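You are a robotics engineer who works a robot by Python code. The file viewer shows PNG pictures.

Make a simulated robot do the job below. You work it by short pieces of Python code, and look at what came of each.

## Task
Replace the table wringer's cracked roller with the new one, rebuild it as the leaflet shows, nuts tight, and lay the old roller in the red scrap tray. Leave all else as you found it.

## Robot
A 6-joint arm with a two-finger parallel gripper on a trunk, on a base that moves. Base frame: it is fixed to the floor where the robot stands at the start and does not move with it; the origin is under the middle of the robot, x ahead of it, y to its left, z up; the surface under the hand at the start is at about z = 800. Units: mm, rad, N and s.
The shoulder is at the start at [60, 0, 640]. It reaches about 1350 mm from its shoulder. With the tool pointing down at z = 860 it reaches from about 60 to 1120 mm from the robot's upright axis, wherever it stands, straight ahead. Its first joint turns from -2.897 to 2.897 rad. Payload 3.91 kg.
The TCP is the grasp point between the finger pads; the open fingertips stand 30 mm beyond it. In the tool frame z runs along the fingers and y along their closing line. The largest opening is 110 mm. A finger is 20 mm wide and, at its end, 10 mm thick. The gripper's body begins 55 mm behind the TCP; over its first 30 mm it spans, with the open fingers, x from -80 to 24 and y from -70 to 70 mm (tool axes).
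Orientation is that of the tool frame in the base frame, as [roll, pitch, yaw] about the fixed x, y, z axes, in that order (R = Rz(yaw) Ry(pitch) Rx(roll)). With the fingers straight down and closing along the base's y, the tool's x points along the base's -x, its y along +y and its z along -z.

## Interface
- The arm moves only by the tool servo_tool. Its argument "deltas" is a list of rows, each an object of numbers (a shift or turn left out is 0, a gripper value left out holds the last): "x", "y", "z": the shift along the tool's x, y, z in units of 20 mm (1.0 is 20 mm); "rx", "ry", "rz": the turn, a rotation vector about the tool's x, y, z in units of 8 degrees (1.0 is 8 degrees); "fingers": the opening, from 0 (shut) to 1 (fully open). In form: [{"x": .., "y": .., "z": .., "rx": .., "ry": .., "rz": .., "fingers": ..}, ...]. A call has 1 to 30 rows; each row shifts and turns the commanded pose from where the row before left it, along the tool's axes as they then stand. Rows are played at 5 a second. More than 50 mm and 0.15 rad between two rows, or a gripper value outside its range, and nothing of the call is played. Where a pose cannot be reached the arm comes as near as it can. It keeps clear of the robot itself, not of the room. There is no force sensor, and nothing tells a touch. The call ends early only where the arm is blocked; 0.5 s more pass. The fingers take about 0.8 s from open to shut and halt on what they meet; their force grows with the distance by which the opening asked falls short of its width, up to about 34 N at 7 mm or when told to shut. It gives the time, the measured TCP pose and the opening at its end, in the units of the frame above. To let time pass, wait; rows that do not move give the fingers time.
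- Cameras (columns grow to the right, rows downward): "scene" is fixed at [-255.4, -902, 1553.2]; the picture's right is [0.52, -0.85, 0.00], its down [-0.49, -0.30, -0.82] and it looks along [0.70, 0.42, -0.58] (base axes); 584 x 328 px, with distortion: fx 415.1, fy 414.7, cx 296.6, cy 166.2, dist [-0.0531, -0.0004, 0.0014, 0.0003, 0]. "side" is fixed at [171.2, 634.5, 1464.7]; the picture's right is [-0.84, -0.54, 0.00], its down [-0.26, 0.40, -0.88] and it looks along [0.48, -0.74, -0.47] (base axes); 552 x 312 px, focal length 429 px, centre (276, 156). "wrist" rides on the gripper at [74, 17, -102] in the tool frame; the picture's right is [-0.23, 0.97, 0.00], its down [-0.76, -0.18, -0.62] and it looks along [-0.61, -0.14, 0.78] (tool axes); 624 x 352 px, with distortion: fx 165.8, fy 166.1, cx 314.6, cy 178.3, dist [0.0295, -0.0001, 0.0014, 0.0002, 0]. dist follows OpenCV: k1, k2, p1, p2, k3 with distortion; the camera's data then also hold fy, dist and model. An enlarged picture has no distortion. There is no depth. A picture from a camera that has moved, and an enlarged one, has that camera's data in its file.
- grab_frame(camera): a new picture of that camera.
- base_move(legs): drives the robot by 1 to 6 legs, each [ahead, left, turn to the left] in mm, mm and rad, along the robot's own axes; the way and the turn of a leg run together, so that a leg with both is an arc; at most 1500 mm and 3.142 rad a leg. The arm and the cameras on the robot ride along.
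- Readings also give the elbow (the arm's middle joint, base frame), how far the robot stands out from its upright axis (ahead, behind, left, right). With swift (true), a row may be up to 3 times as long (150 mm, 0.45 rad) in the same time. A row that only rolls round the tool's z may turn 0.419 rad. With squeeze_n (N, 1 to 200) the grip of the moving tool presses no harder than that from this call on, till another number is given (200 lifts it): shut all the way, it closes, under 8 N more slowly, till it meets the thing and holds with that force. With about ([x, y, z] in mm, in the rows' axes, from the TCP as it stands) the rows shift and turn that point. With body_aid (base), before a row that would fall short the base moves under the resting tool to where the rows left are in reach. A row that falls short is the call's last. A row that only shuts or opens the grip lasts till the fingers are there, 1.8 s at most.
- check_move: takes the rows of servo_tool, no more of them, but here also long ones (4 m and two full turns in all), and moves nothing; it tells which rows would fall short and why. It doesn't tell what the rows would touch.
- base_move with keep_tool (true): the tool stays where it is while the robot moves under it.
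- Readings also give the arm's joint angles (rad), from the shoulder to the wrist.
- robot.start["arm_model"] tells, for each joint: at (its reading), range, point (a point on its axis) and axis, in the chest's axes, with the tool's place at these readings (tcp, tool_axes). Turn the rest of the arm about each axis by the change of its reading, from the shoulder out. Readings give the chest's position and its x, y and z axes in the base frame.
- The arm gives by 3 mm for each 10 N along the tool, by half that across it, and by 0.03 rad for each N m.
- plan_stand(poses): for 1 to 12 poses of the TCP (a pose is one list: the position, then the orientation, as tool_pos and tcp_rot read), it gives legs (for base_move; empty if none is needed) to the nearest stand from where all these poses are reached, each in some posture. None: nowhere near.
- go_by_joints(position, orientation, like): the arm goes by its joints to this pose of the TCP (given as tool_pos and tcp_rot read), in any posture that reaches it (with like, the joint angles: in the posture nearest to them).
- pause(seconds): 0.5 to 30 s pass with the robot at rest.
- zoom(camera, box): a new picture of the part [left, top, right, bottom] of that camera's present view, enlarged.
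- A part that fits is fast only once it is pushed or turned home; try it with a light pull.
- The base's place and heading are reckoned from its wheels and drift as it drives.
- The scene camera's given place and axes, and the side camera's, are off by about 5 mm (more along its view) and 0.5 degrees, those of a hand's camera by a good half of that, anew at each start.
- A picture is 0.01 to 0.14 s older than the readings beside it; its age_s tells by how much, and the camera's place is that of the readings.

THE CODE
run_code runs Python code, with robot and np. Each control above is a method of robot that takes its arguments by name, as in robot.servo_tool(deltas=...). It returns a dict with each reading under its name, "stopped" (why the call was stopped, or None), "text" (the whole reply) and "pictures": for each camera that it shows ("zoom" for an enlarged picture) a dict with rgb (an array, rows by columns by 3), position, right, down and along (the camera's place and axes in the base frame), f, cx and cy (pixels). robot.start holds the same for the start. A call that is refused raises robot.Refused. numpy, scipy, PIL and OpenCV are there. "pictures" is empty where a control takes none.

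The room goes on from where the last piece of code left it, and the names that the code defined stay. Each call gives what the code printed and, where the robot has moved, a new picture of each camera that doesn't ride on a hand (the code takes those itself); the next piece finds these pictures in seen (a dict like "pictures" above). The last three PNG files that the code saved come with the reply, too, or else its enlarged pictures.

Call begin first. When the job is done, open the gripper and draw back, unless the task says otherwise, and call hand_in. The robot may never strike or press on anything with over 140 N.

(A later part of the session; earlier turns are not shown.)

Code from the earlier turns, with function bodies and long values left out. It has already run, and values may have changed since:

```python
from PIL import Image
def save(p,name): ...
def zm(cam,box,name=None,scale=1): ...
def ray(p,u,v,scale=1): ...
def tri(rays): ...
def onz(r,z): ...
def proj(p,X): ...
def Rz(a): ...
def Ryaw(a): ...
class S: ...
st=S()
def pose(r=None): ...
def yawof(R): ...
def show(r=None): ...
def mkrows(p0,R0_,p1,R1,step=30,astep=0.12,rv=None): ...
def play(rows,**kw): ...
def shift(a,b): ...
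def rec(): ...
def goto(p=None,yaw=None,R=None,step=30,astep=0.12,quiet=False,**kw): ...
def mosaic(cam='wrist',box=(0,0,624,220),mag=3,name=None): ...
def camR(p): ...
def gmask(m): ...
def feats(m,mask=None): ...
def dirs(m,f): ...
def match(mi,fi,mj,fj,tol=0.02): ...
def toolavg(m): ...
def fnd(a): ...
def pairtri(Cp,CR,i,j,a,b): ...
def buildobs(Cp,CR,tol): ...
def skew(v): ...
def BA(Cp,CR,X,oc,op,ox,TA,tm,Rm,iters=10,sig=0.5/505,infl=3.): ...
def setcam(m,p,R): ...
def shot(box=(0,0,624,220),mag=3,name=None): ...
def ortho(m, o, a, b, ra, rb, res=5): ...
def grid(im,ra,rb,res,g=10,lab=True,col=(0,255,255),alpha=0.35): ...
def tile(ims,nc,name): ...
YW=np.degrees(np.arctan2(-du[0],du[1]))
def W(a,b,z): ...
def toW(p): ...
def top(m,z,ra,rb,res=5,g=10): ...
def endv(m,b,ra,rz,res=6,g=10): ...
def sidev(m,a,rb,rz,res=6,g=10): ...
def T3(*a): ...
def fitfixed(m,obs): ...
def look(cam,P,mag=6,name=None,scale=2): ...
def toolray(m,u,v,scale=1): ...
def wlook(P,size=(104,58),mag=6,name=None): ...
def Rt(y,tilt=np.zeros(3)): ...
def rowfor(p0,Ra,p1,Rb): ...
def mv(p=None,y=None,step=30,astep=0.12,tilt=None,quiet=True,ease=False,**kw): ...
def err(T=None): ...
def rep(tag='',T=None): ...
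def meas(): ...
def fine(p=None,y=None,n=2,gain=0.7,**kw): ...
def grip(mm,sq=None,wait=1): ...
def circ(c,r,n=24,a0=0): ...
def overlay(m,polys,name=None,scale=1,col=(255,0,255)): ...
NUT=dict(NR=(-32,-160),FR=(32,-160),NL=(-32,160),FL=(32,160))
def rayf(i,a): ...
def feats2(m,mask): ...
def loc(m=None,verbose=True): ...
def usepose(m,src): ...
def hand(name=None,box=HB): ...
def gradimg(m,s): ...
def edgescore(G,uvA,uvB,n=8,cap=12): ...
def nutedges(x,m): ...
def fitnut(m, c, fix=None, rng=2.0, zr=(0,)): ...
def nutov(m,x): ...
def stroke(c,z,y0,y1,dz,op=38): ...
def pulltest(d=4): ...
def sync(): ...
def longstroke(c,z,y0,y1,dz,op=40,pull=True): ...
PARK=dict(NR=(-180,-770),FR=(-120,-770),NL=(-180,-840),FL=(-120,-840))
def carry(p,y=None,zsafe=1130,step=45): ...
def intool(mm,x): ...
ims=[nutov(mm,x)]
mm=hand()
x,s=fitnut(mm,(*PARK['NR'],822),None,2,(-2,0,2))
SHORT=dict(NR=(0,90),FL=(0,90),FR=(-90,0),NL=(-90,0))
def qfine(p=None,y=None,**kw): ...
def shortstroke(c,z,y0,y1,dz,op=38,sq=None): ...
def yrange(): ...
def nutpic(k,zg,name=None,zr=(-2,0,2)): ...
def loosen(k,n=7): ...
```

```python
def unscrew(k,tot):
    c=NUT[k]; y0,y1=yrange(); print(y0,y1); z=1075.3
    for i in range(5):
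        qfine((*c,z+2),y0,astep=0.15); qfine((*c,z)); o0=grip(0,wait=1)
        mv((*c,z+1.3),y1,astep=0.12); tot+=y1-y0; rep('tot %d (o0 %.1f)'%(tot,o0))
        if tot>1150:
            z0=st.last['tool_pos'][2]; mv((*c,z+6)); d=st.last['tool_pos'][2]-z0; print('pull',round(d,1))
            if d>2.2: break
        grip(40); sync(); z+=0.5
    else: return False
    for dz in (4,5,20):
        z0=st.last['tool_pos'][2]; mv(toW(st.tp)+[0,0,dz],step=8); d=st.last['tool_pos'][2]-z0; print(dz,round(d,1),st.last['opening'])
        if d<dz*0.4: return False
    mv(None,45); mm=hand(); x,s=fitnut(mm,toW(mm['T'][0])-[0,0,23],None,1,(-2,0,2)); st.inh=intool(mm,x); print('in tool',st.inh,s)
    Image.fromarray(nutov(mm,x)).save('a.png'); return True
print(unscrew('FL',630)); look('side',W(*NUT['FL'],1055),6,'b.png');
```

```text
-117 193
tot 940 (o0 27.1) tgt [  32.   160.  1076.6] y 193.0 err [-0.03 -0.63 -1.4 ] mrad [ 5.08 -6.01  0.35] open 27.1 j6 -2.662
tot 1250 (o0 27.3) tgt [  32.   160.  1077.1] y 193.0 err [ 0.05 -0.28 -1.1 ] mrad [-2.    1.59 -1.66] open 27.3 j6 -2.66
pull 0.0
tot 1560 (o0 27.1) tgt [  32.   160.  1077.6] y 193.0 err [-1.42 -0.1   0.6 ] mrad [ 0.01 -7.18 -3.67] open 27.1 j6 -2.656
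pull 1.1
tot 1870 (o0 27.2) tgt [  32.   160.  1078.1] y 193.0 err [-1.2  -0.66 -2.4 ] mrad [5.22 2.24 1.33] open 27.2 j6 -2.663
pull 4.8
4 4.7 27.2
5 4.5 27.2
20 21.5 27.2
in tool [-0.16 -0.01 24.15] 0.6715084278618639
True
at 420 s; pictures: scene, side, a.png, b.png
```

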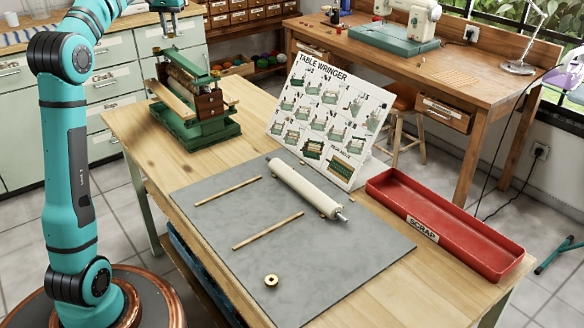

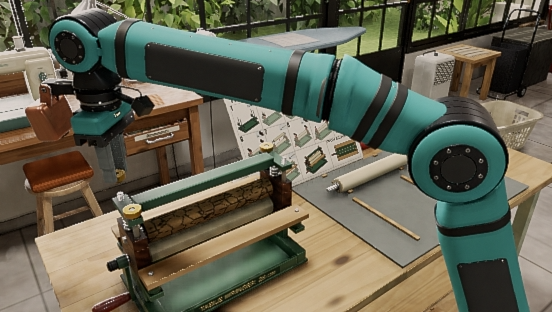

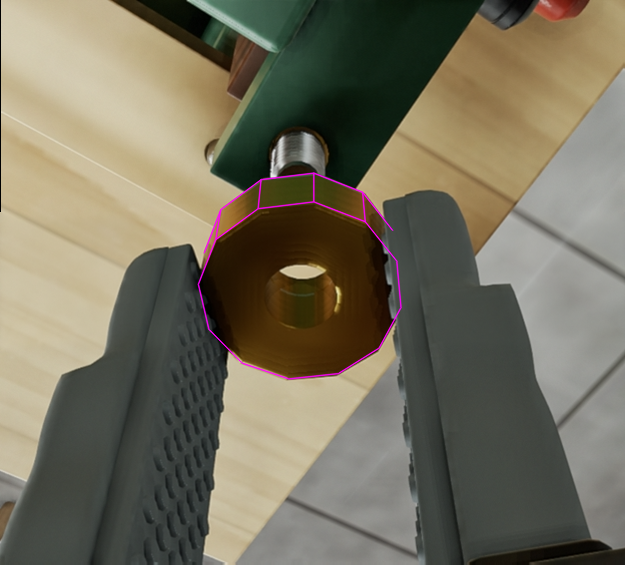

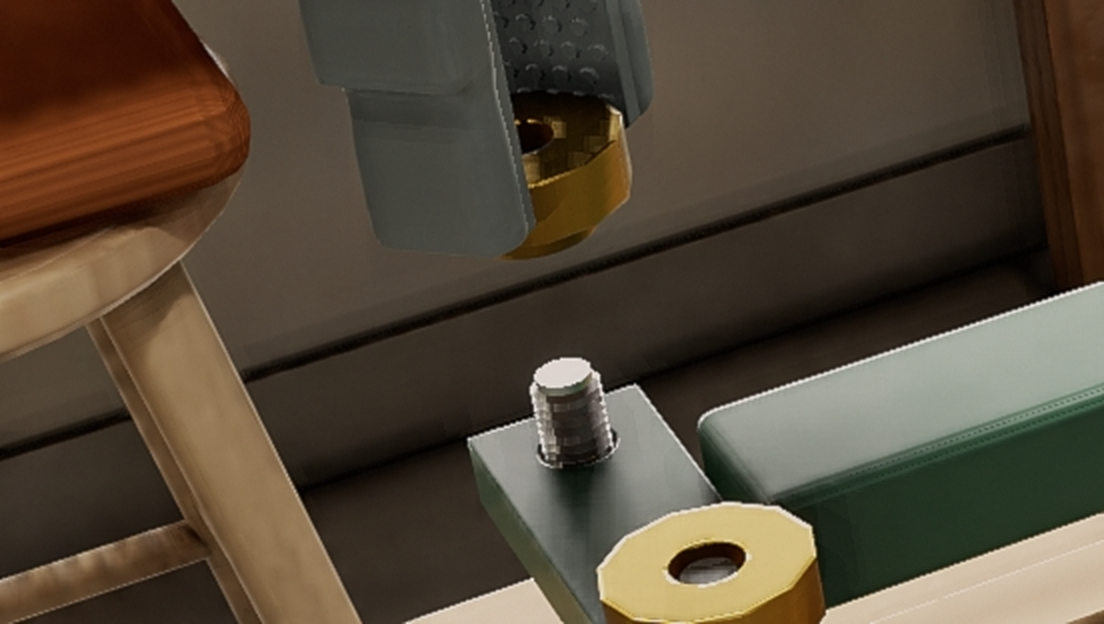

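```python
def parknut(k):
    zc=822.6+st.inh[2]
    carry((*PARK[k],862),0); fine(n=2)
    mv((*PARK[k],zc+2),step=8); mv((*PARK[k],zc-1.0),step=3); rep('down')
    grip(42); sync(); mv((*PARK[k],862),step=10)
    mm=hand(); x,s=fitnut(mm,(*PARK[k],823),None,2,(-2,0,2)); print('parked',x,s); Image.fromarray(nutov(mm,x)).save('c.png')
parknut('FL')
loosen('FR'); look('scene',W(*NUT['FR'],1040),6,'b.png');
```

```text
fine tgt [-120. -840.  862.] y 0.0 err [-0.51  0.61  0.76] mrad [-4.18  4.83 -5.88] open 27.2 j6 -0.892
down tgt [-120.   -840.    845.75] y 0.0 err [ 0.35 -0.46  1.15] mrad [-3.58  5.01 -6.36] open 27.2 j6 -0.892
parked [-119.5  -840.23  822.17    8.55] 0.678084386477917
fine tgt [  32. -160. 1090.] y -90.0 err [ 0.33 -1.2  -0.91] mrad [ 3.81 -2.48 -4.6 ] open 39.9 j6 1.852
nut FR [  31.34 -160.4  1046.95    0.92] 0.74
short z 1068.0 -90 0 open 28.9 28.9 err [-0.08 -0.29 -0.9 ] [ 0.15  0.77 -0.38] yawerr -5.4
short z 1068.4 -90 0 open 28.9 28.9 err [ 0.25 -0.59  0.33] [-0.23 -1.    2.25] yawerr -2.4
short z 1068.8 -90 0 open 28.6 28.6 err [ 0.15  0.23 -0.65] [-0.25 -0.14 -0.62] yawerr 2.6
short z 1069.1 -90 0 open 28.6 28.6 err [-2.04  0.33  0.08] [-0.41  0.55 -1.3 ] yawerr 0.7
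short z 1069.5 -90 0 open 29.1 29.1 err [ 0.11 -0.22 -0.6 ] [-1.29 -0.77 -0.58] yawerr -4.4
short z 1069.9 -90 0 open 28.8 28.8 err [ 0.91  0.74 -0.38] [ 0.37 -0.33  0.55] yawerr -1.4
short z 1070.2 -90 0 open 29.1 29.1 err [ 0.04 -1.42 -0.65] [ 0.81 -0.91  0.17] yawerr -0.4
fine tgt [  32. -160. 1079.] y 0.0 err [ 0.41 -0.29  0.62] mrad [ 0.52 -4.8   1.4 ] open 37.9 j6 0.279
nut FR [  32.77 -160.77 1048.59   27.44] 0.8
at 510 s; pictures: scene, side, c.png, a.png, b.png
```

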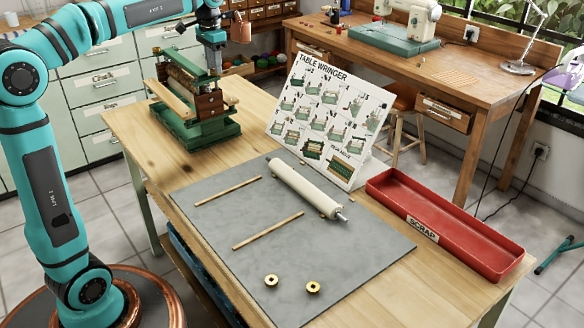

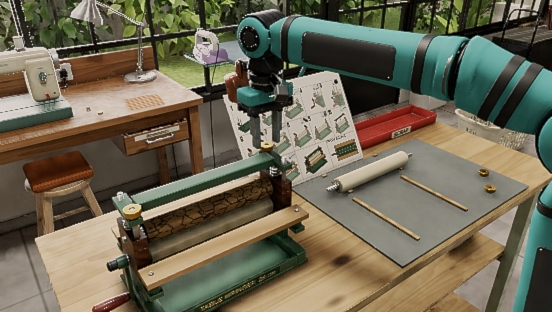

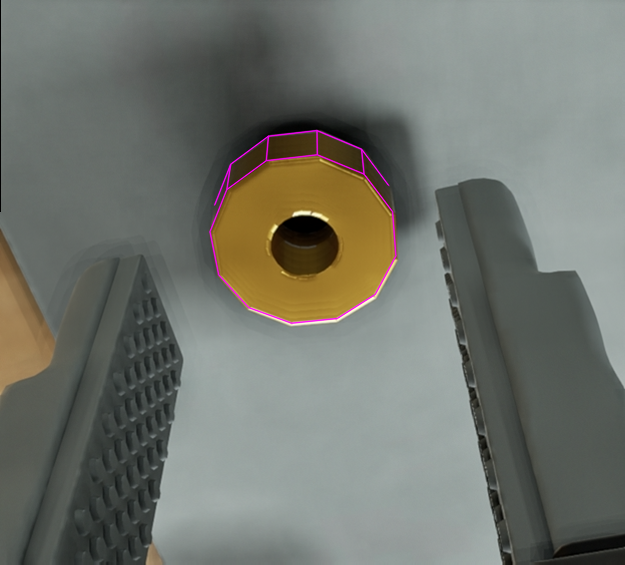

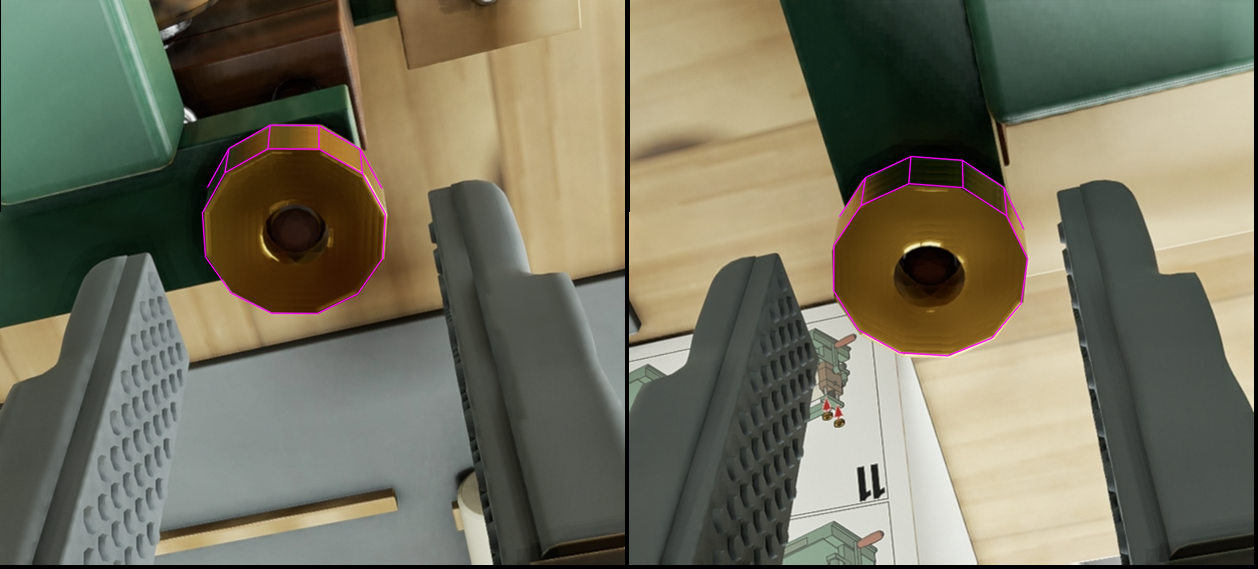

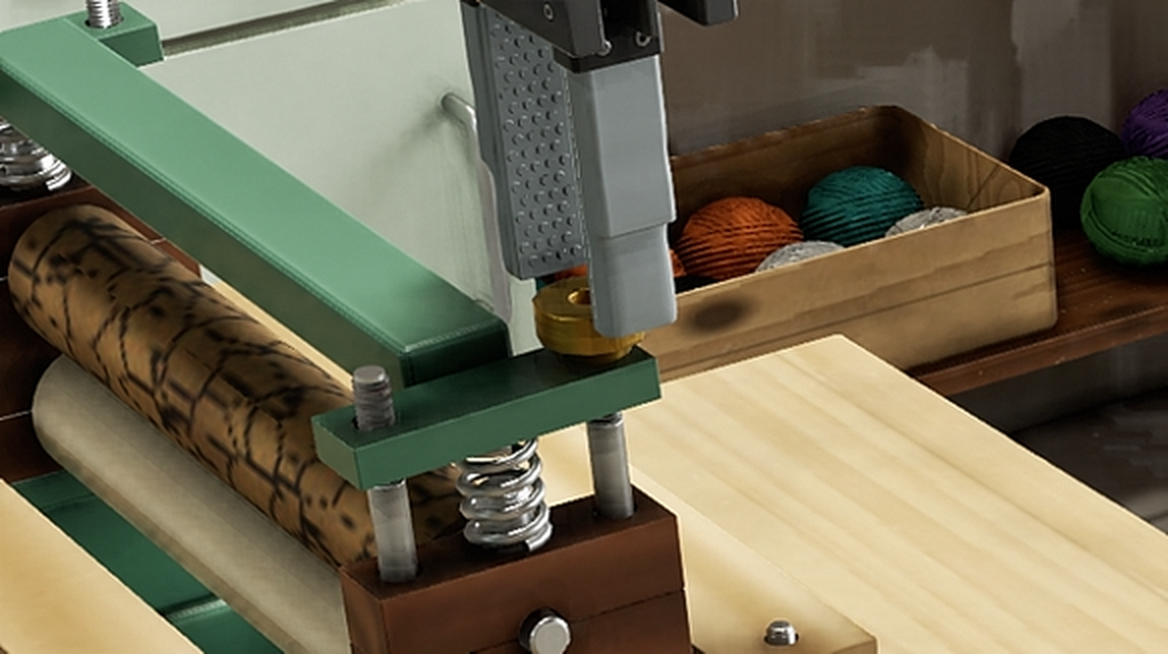

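```python
def box(c,h,R=np.eye(3)):
    s=np.array([[-1,-1,1],[1,-1,1],[1,1,1],[-1,1,1],[-1,-1,1]],float)
    P=lambda q:np.array([W(*(np.array(c)+R@(x*h))) for x in q])
    out=[P(s),P(s*[1,1,-1])]
    for x in s[:4]: out.append(P(np.array([x,x*[1,1,-1]])))
    return out
def barm(c=(0,0,1026.5),R=np.eye(3)):
    c=np.array(c,float)
    return box(c+R@[0,-160,0],[44,13,6],R)+box(c+R@[0,160,0],[44,13,6],R)+box(c+R@[0,0,5],[16,147,11],R)
def blkm(b,z=977.7,a=0,R=np.eye(3)): return box((a,b,z),[44,13,11],R)
M=barm()+blkm(-160)+blkm(160)
overlay(look('scene',W(0,-160,1020),6),M,'a.png',2); overlay(look('side',W(0,160,1020),6),M,'b.png',2); overlay(look('side',W(0,-160,1020),6),M,'c.png',2);
```

```text
at 510 s; pictures: a.png, b.png, c.png
```

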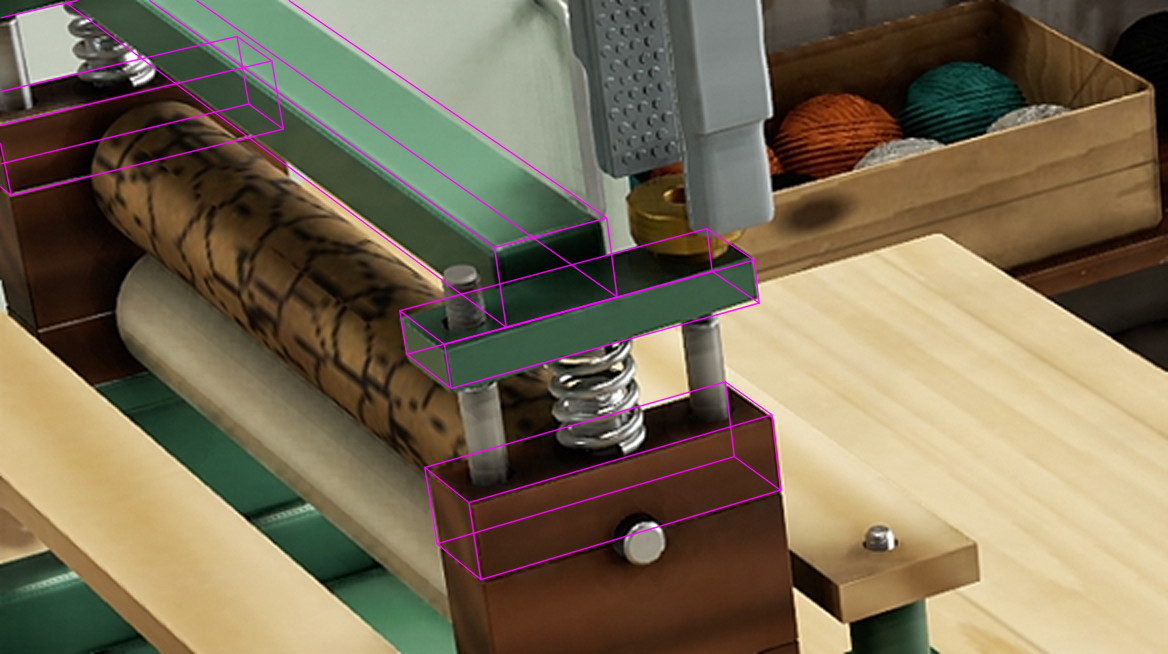

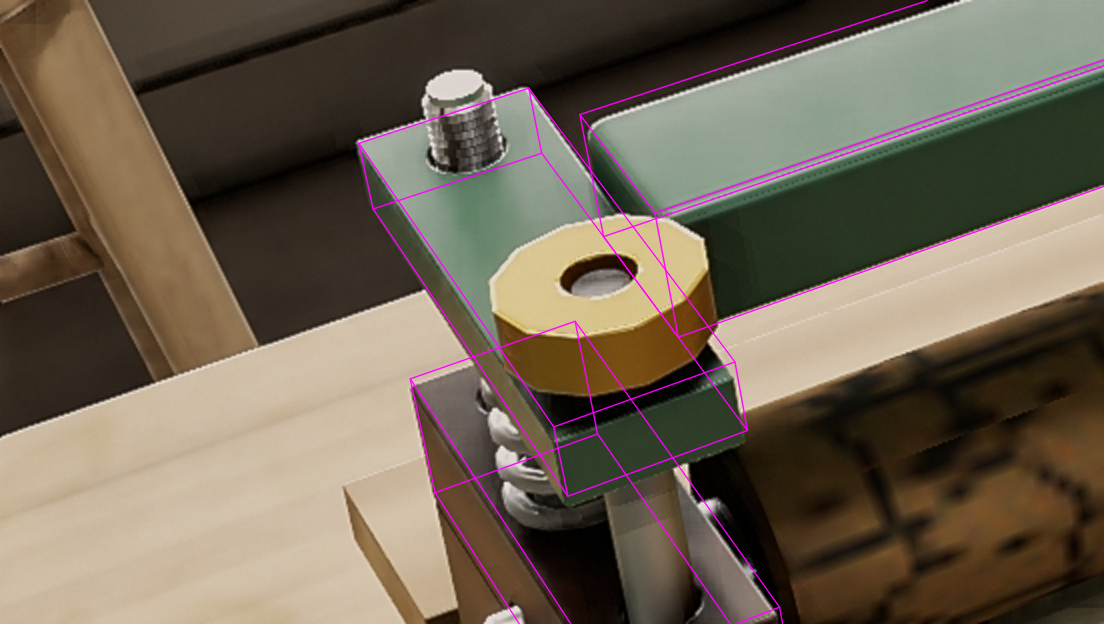

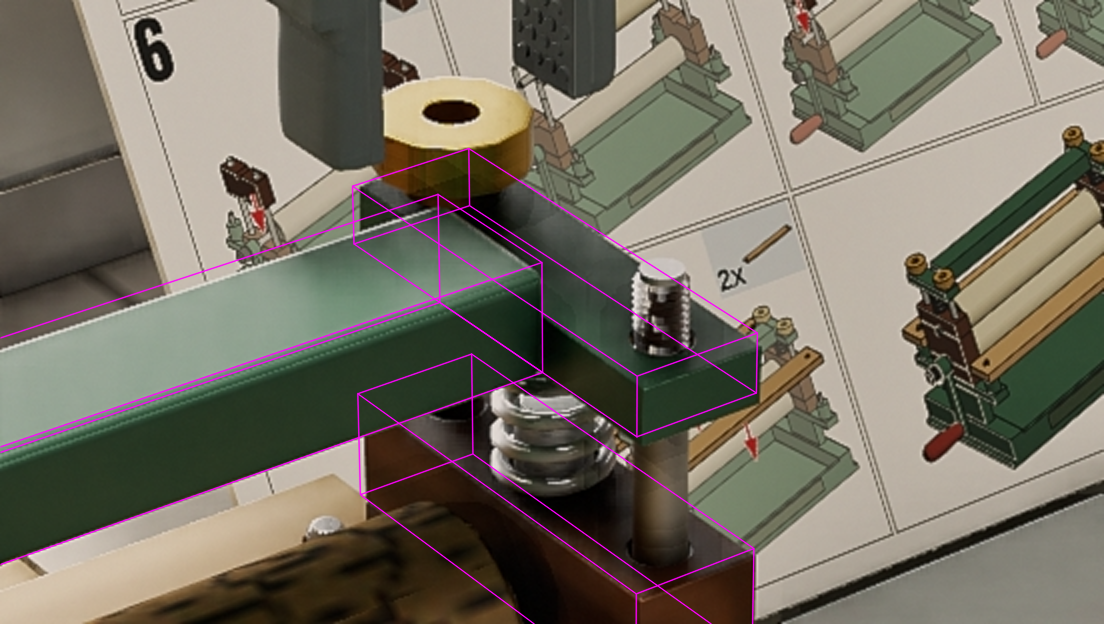

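```python
ok=unscrew('FR',630); print(ok); look('scene',W(*NUT['FR'],1055),6,'b.png');
```

```text
-141 169
tot 940 (o0 28.8) tgt [  32.  -160.  1076.6] y 169.0 err [ 0.76 -0.5  -0.6 ] mrad [ 0.24 -7.18  2.22] open 28.8 j6 -2.67
tot 1250 (o0 28.6) tgt [  32.  -160.  1077.1] y 169.0 err [ 0.2  -0.72 -1.3 ] mrad [-0.58  0.11  3.21] open 28.6 j6 -2.674
pull 0.9
tot 1560 (o0 29.0) tgt [  32.  -160.  1077.6] y 169.0 err [-1.03 -0.34 -0.4 ] mrad [-2.14 -2.64  0.21] open 29.0 j6 -2.669
pull 4.9
4 3.5 29.0
5 3.3 29.0
20 19.9 29.0
in tool [-0.21  0.28 23.31] 0.7151006767513289
True
at 579 s; pictures: scene, side, a.png, b.png
```

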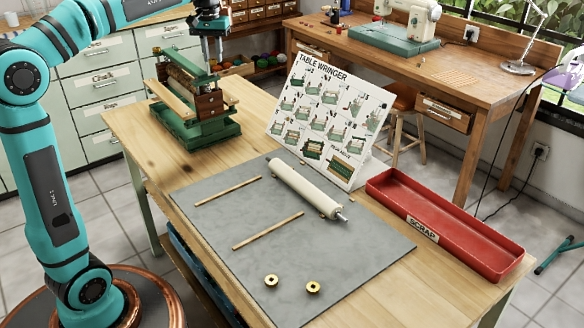

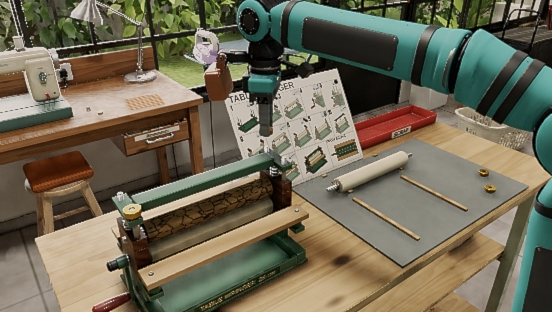

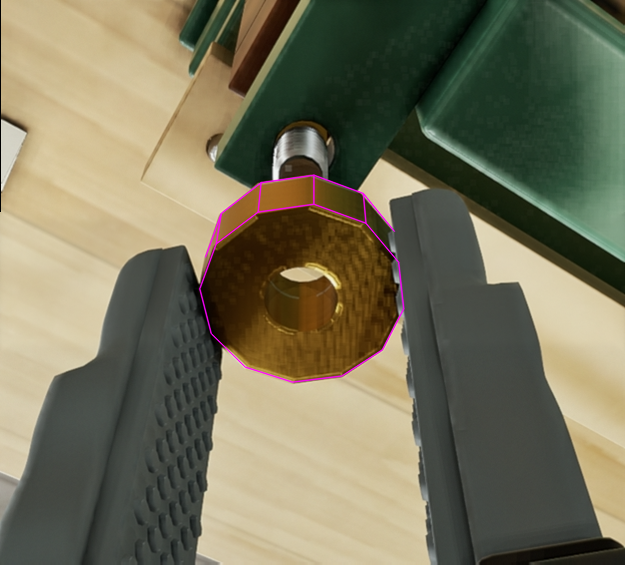

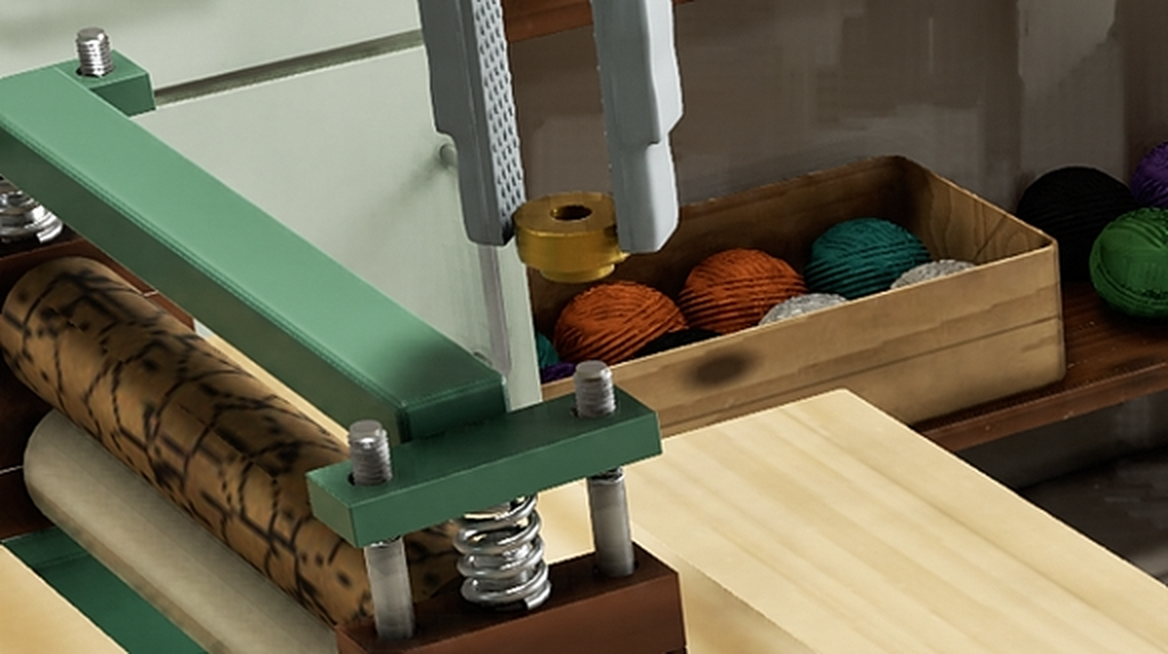

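```python
parknut('FR')
loosen('NL'); overlay(look('side',W(0,160,1030),6),M,'b.png',2);
```

```text
fine tgt [-120. -770.  862.] y 0.0 err [ 1.05  0.17 -0.34] mrad [ 0.21  1.06 -2.07] open 29.0 j6 -0.827
down tgt [-120.   -770.    844.91] y 0.0 err [-0.32 -0.54  0.99] mrad [-0.59  1.   -0.37] open 29.0 j6 -0.827
parked [-120.32 -770.61  823.76   11.07] 0.6864349393218186
fine tgt [ -32.  160. 1090.] y -90.0 err [-0.17  0.11  1.13] mrad [-1.12  4.32  2.22] open 39.6 j6 2.339
nut NL [ -31.13  159.78 1047.73   28.44] 0.76
short z 1068.0 -90 0 open 29.0 29.0 err [ 0.99 -0.61  0.7 ] [-0.07  0.15 -1.17] yawerr -2.4
short z 1068.4 -90 0 open 29.0 29.0 err [-0.97 -1.92  0.62] [-0.55  0.29 -0.85] yawerr -0.4
short z 1068.8 -90 0 open 28.6 28.6 err [-0.46 -0.76  1.25] [-0.42 -0.31  0.28] yawerr -1.4
short z 1069.1 -90 0 open 29.0 29.0 err [ 0.23  1.02 -0.22] [ 0.75 -0.28  0.4 ] yawerr -4.4
short z 1069.5 -90 0 open 28.7 28.7 err [ 0.22 -0.59 -1.  ] [ 0.04 -1.2  -0.88] yawerr -2.4
short z 1069.9 -90 0 open 29.0 29.0 err [1.16 0.85 0.62] [-0.76 -0.55  1.15] yawerr -1.4
short z 1070.2 -90 0 open 29.0 29.0 err [0.41 0.02 0.25] [ 0.16  0.67 -0.12] yawerr -2.4
fine tgt [ -32.  160. 1079.] y 0.0 err [-0.07 -0.56 -0.01] mrad [ 6.61  1.35 -0.17] open 37.8 j6 0.768
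nut NL [ -32.26  159.46 1051.83   28.08] 0.79
at 668 s; pictures: scene, side, c.png, a.png, b.png
```

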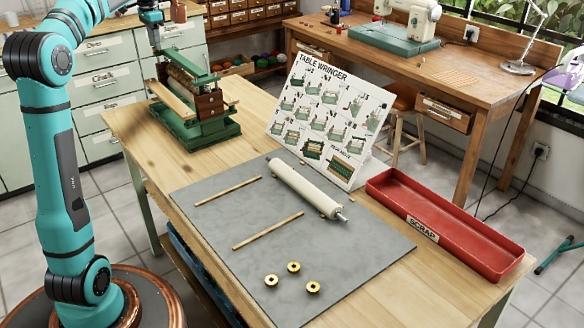

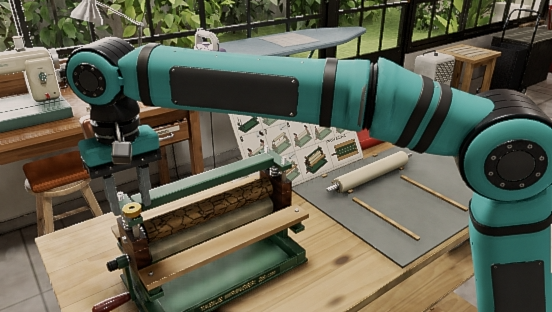

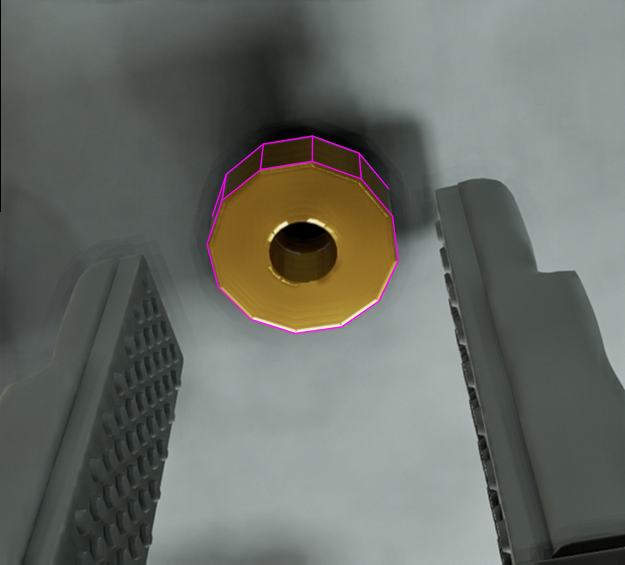

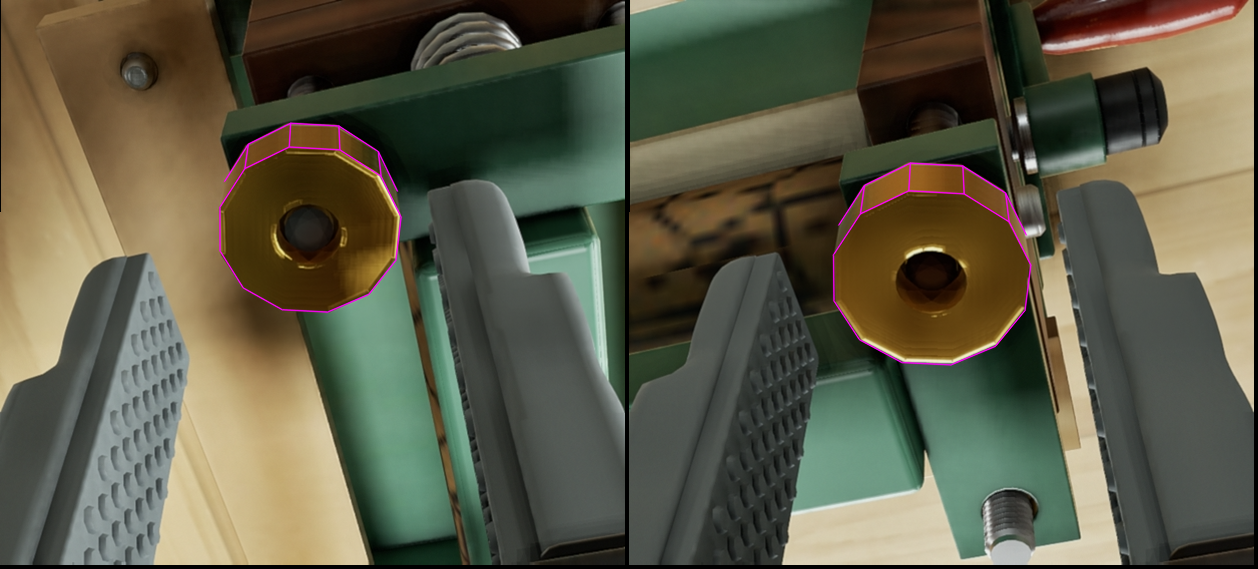

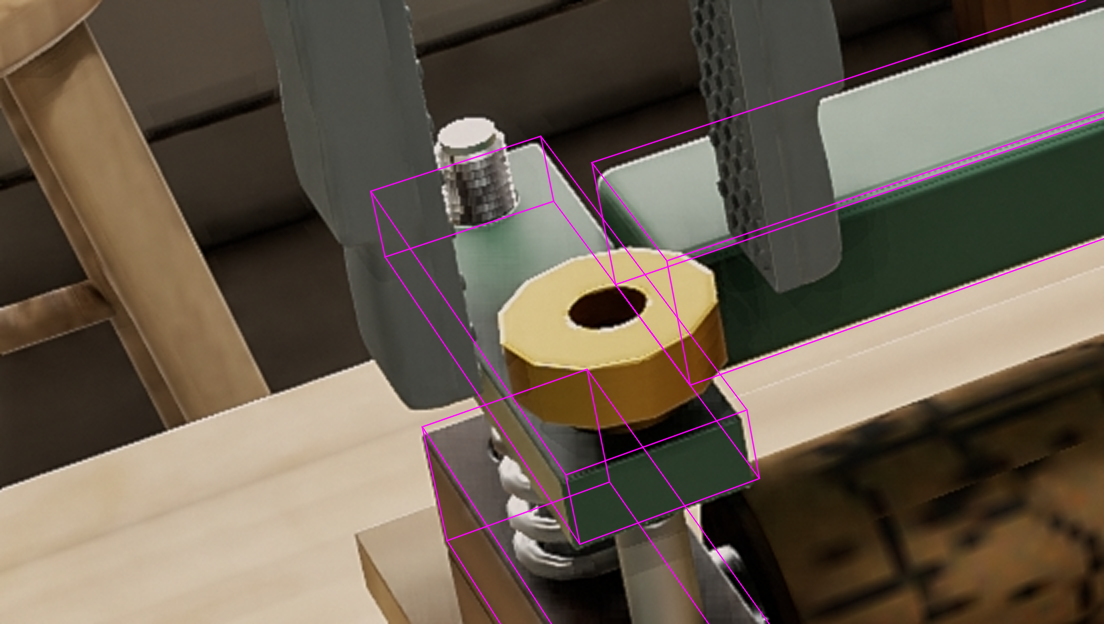

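```python
ok=unscrew('NL',630); print(ok); look('side',W(*NUT['NL'],1055),6,'b.png')
if ok and 25<st.last['opening']<31: parknut('NL'); mv((*PARK['NL'],950))
```

```text
-113 197
tot 940 (o0 27.2) tgt [ -32.   160.  1076.6] y 197.0 err [ 0.64  0.54 -1.1 ] mrad [-0.94 -2.38  1.52] open 26.7 j6 -2.67
tot 1250 (o0 27.1) tgt [ -32.   160.  1077.1] y 197.0 err [ 0.68  0.45 -1.  ] mrad [ 0.86 -0.78  5.52] open 26.8 j6 -2.676
pull 0.1
tot 1560 (o0 27.0) tgt [ -32.   160.  1077.6] y 197.0 err [-0.73 -1.18 -1.2 ] mrad [-4.69 -0.38 -4.48] open 27.0 j6 -2.663
pull 4.1
4 3.9 27.0
5 4.9 27.0
20 19.1 27.0
in tool [ 0.02  0.06 23.22] 0.6596923432981574
True
fine tgt [-180. -840.  862.] y 0.0 err [ 0.44  0.02 -0.24] mrad [-1.3   0.09  3.87] open 27.0 j6 -0.979
down tgt [-180.   -840.    844.82] y 0.0 err [0.93 1.39 1.08] mrad [-2.59 -0.    3.63] open 27.0 j6 -0.976
parked [-179.16 -838.2   824.92   22.53] 0.7350383078395087
at 754 s; pictures: scene, side, a.png, b.png, c.png
```

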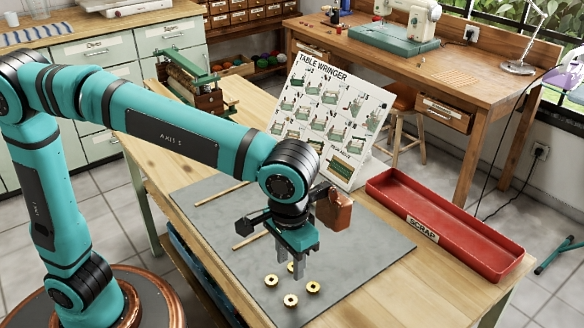

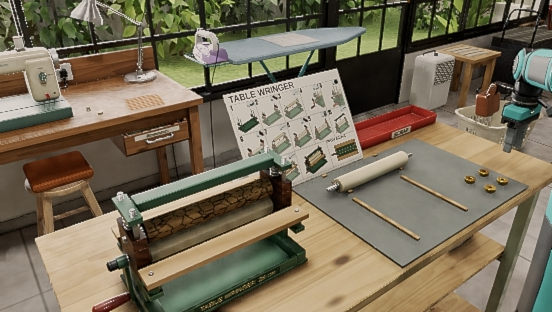

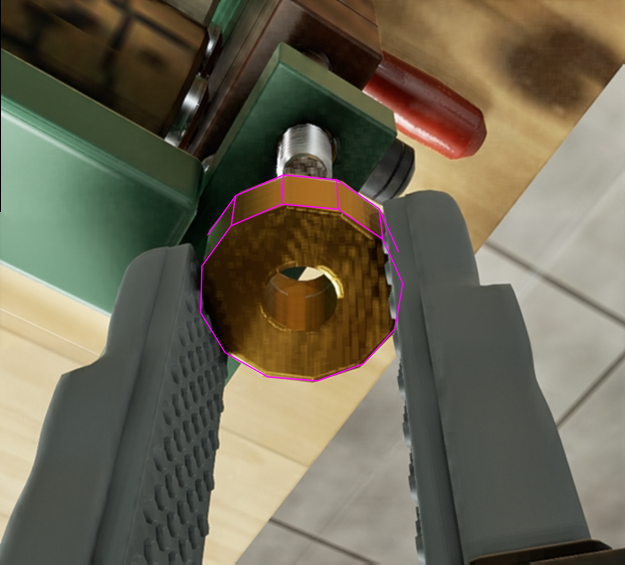

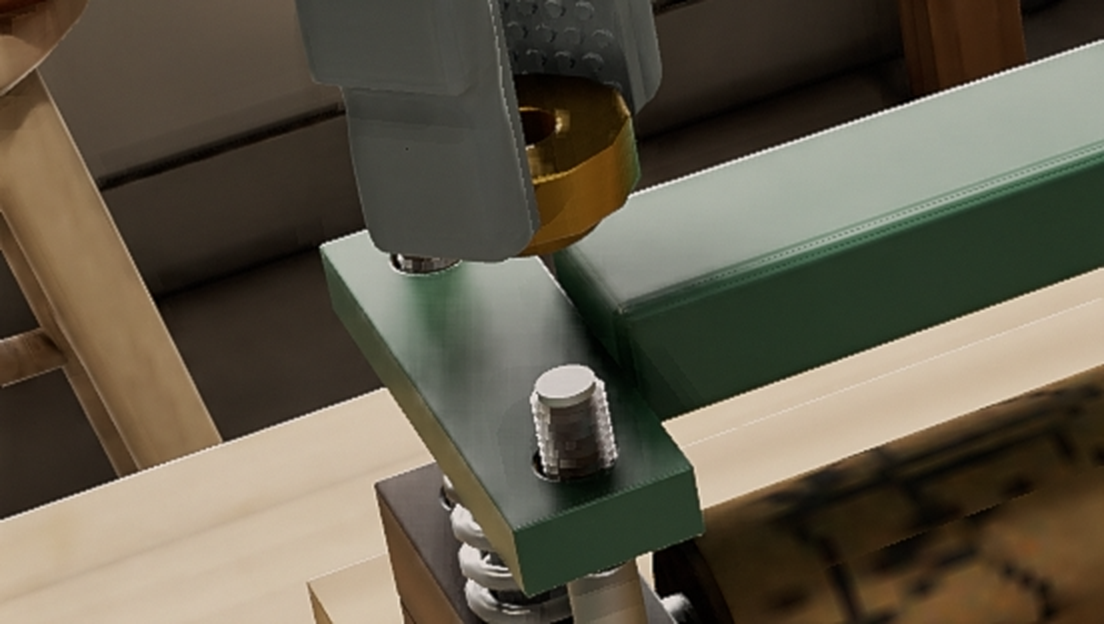

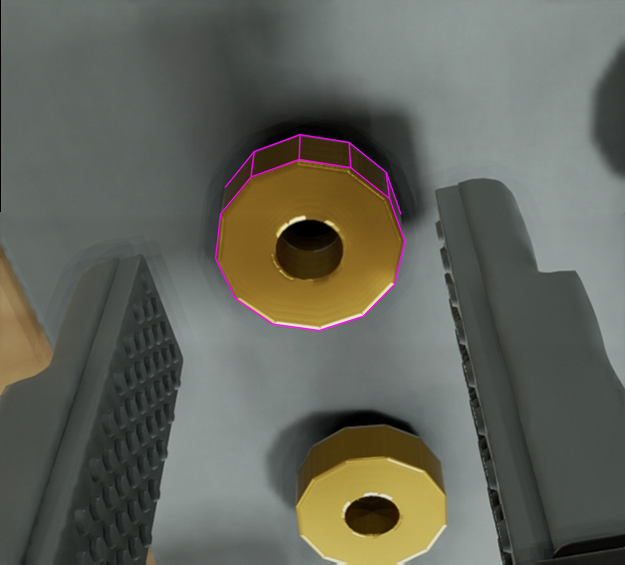

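```python
def vfine(n=1,gain=0.9):
    for i in range(n):
        ml=loc(verbose=False); e,r=err(ml['T']); rep('vis',ml['T']); st.bp=st.bp+gain*e; st.br=st.br+0.7*r; mv()
    ml=loc(); rep('vis',ml['T']); return ml
carry((0,0,1100),-90); grip(56); fine(n=2)
mv((0,0,1046),step=15); fine(n=1)
ml=vfine()
overlay(ml,barm(),'a.png'); 
tile([overlay(look('scene',W(0,-160,1020),6),M),overlay(look('side',W(0,160,1020),6),M),overlay(look('side',W(0,-160,1020),6),M),overlay(look('scene',W(0,160,1020),6),M)],2,'b.png')
```

```text
fine tgt [   0.    0. 1100.] y -90.0 err [-0.51  0.18  0.25] mrad [-0.64  2.78  4.23] open 56.0 j6 2.112
fine tgt [   0.    0. 1046.] y -90.0 err [ 0.89  0.19 -0.3 ] mrad [-0.64  2.83  4.62] open 56.0 j6 2.112
vis tgt [   0.    0. 1046.] y -90.0 err [ 0.42  0.   -0.67] mrad [0.2  3.32 4.54] open 56.0 j6 2.112
loc n 78 inl 64 med 0.43 corr [ 0.19 -0.35 -0.  ] [-0.48  0.82  0.35] sd [0.2  0.29 0.21]
vis tgt [   0.    0. 1046.] y -90.0 err [-0.82 -0.01  0.48] mrad [-1.57 -5.97 -3.82] open 56.0 j6 2.122
at 771 s; pictures: scene, side, a.png, b.png
```

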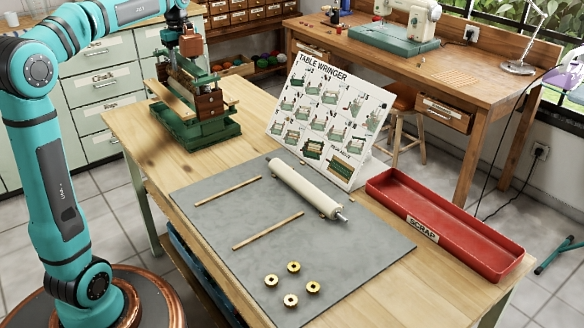

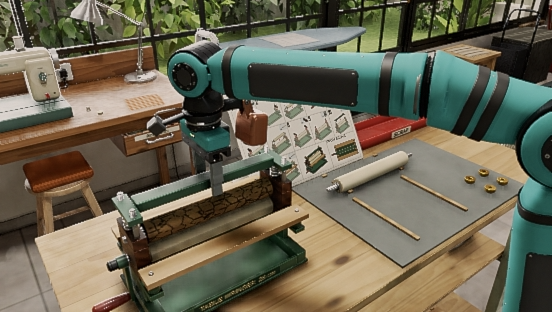

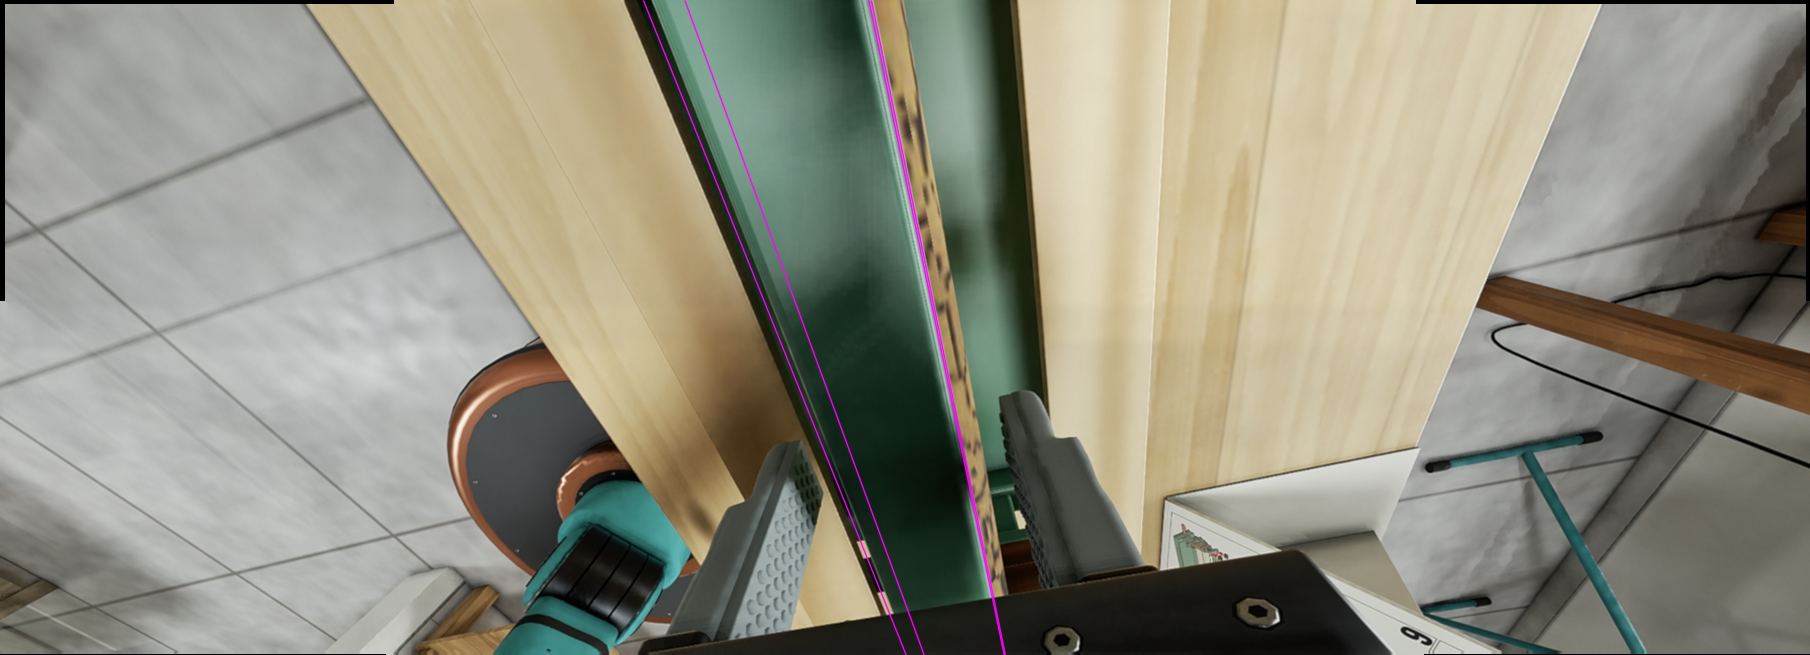

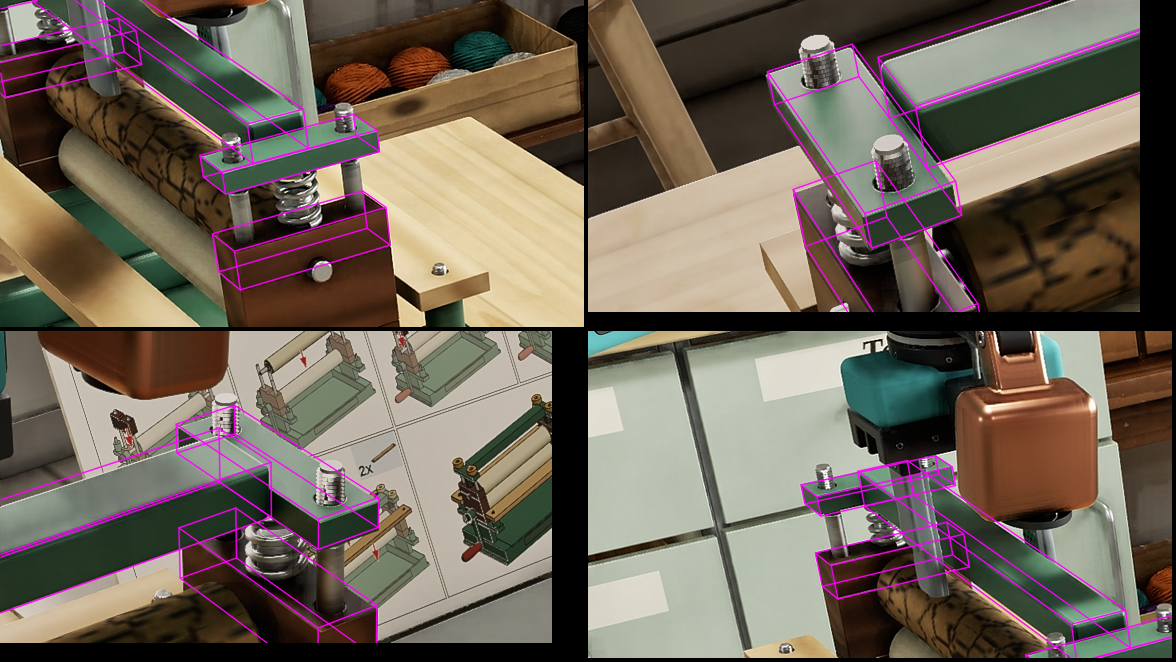

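```python
def four(z,M=(),name='b.png',sc=1.5):
    ps=[look('scene',W(0,-160,z),6),look('side',W(0,160,z),6),look('side',W(0,-160,z),6),look('scene',W(0,160,z),6)]
    tile([overlay(p,M,None,sc) for p in ps],2,name); return ps
st.br=st.br+np.array([0,0,0.0])
print(grip(0,wait=2)); rep()
REF={}
REF['bar0']=(four(1020,(),'a.png'),loc())
for dz in (4,5,6):
    mv(toW(st.tp)+[0,0,dz],step=3); rep()
REF['bar15']=four(1020,(),'b.png')
```

```text
31.9
 tgt [   0.    0. 1046.] y -90.0 err [-0.21 -0.12  1.3 ] mrad [-1.01 -7.59 -3.57] open 31.9 j6 2.122
loc n 84 inl 65 med 0.47 corr [ 0.29 -0.55 -0.02] [-0.31  0.73  0.49] sd [0.19 0.29 0.21]
 tgt [   0.    0. 1050.] y -90.0 err [-0.25 -0.03 -2.6 ] mrad [-1.02 -8.59 -3.57] open 31.9 j6 2.122
 tgt [   0.    0. 1055.] y -90.0 err [-0.59 -0.27 -1.9 ] mrad [ 3.99 -9.6  -1.59] open 31.9 j6 2.119
 tgt [   0.    0. 1061.] y -90.0 err [-0.49 -0.23 -0.3 ] mrad [ 3.99 -9.6  -1.59] open 31.9 j6 2.119
at 774 s; pictures: scene, side, a.png, b.png
```

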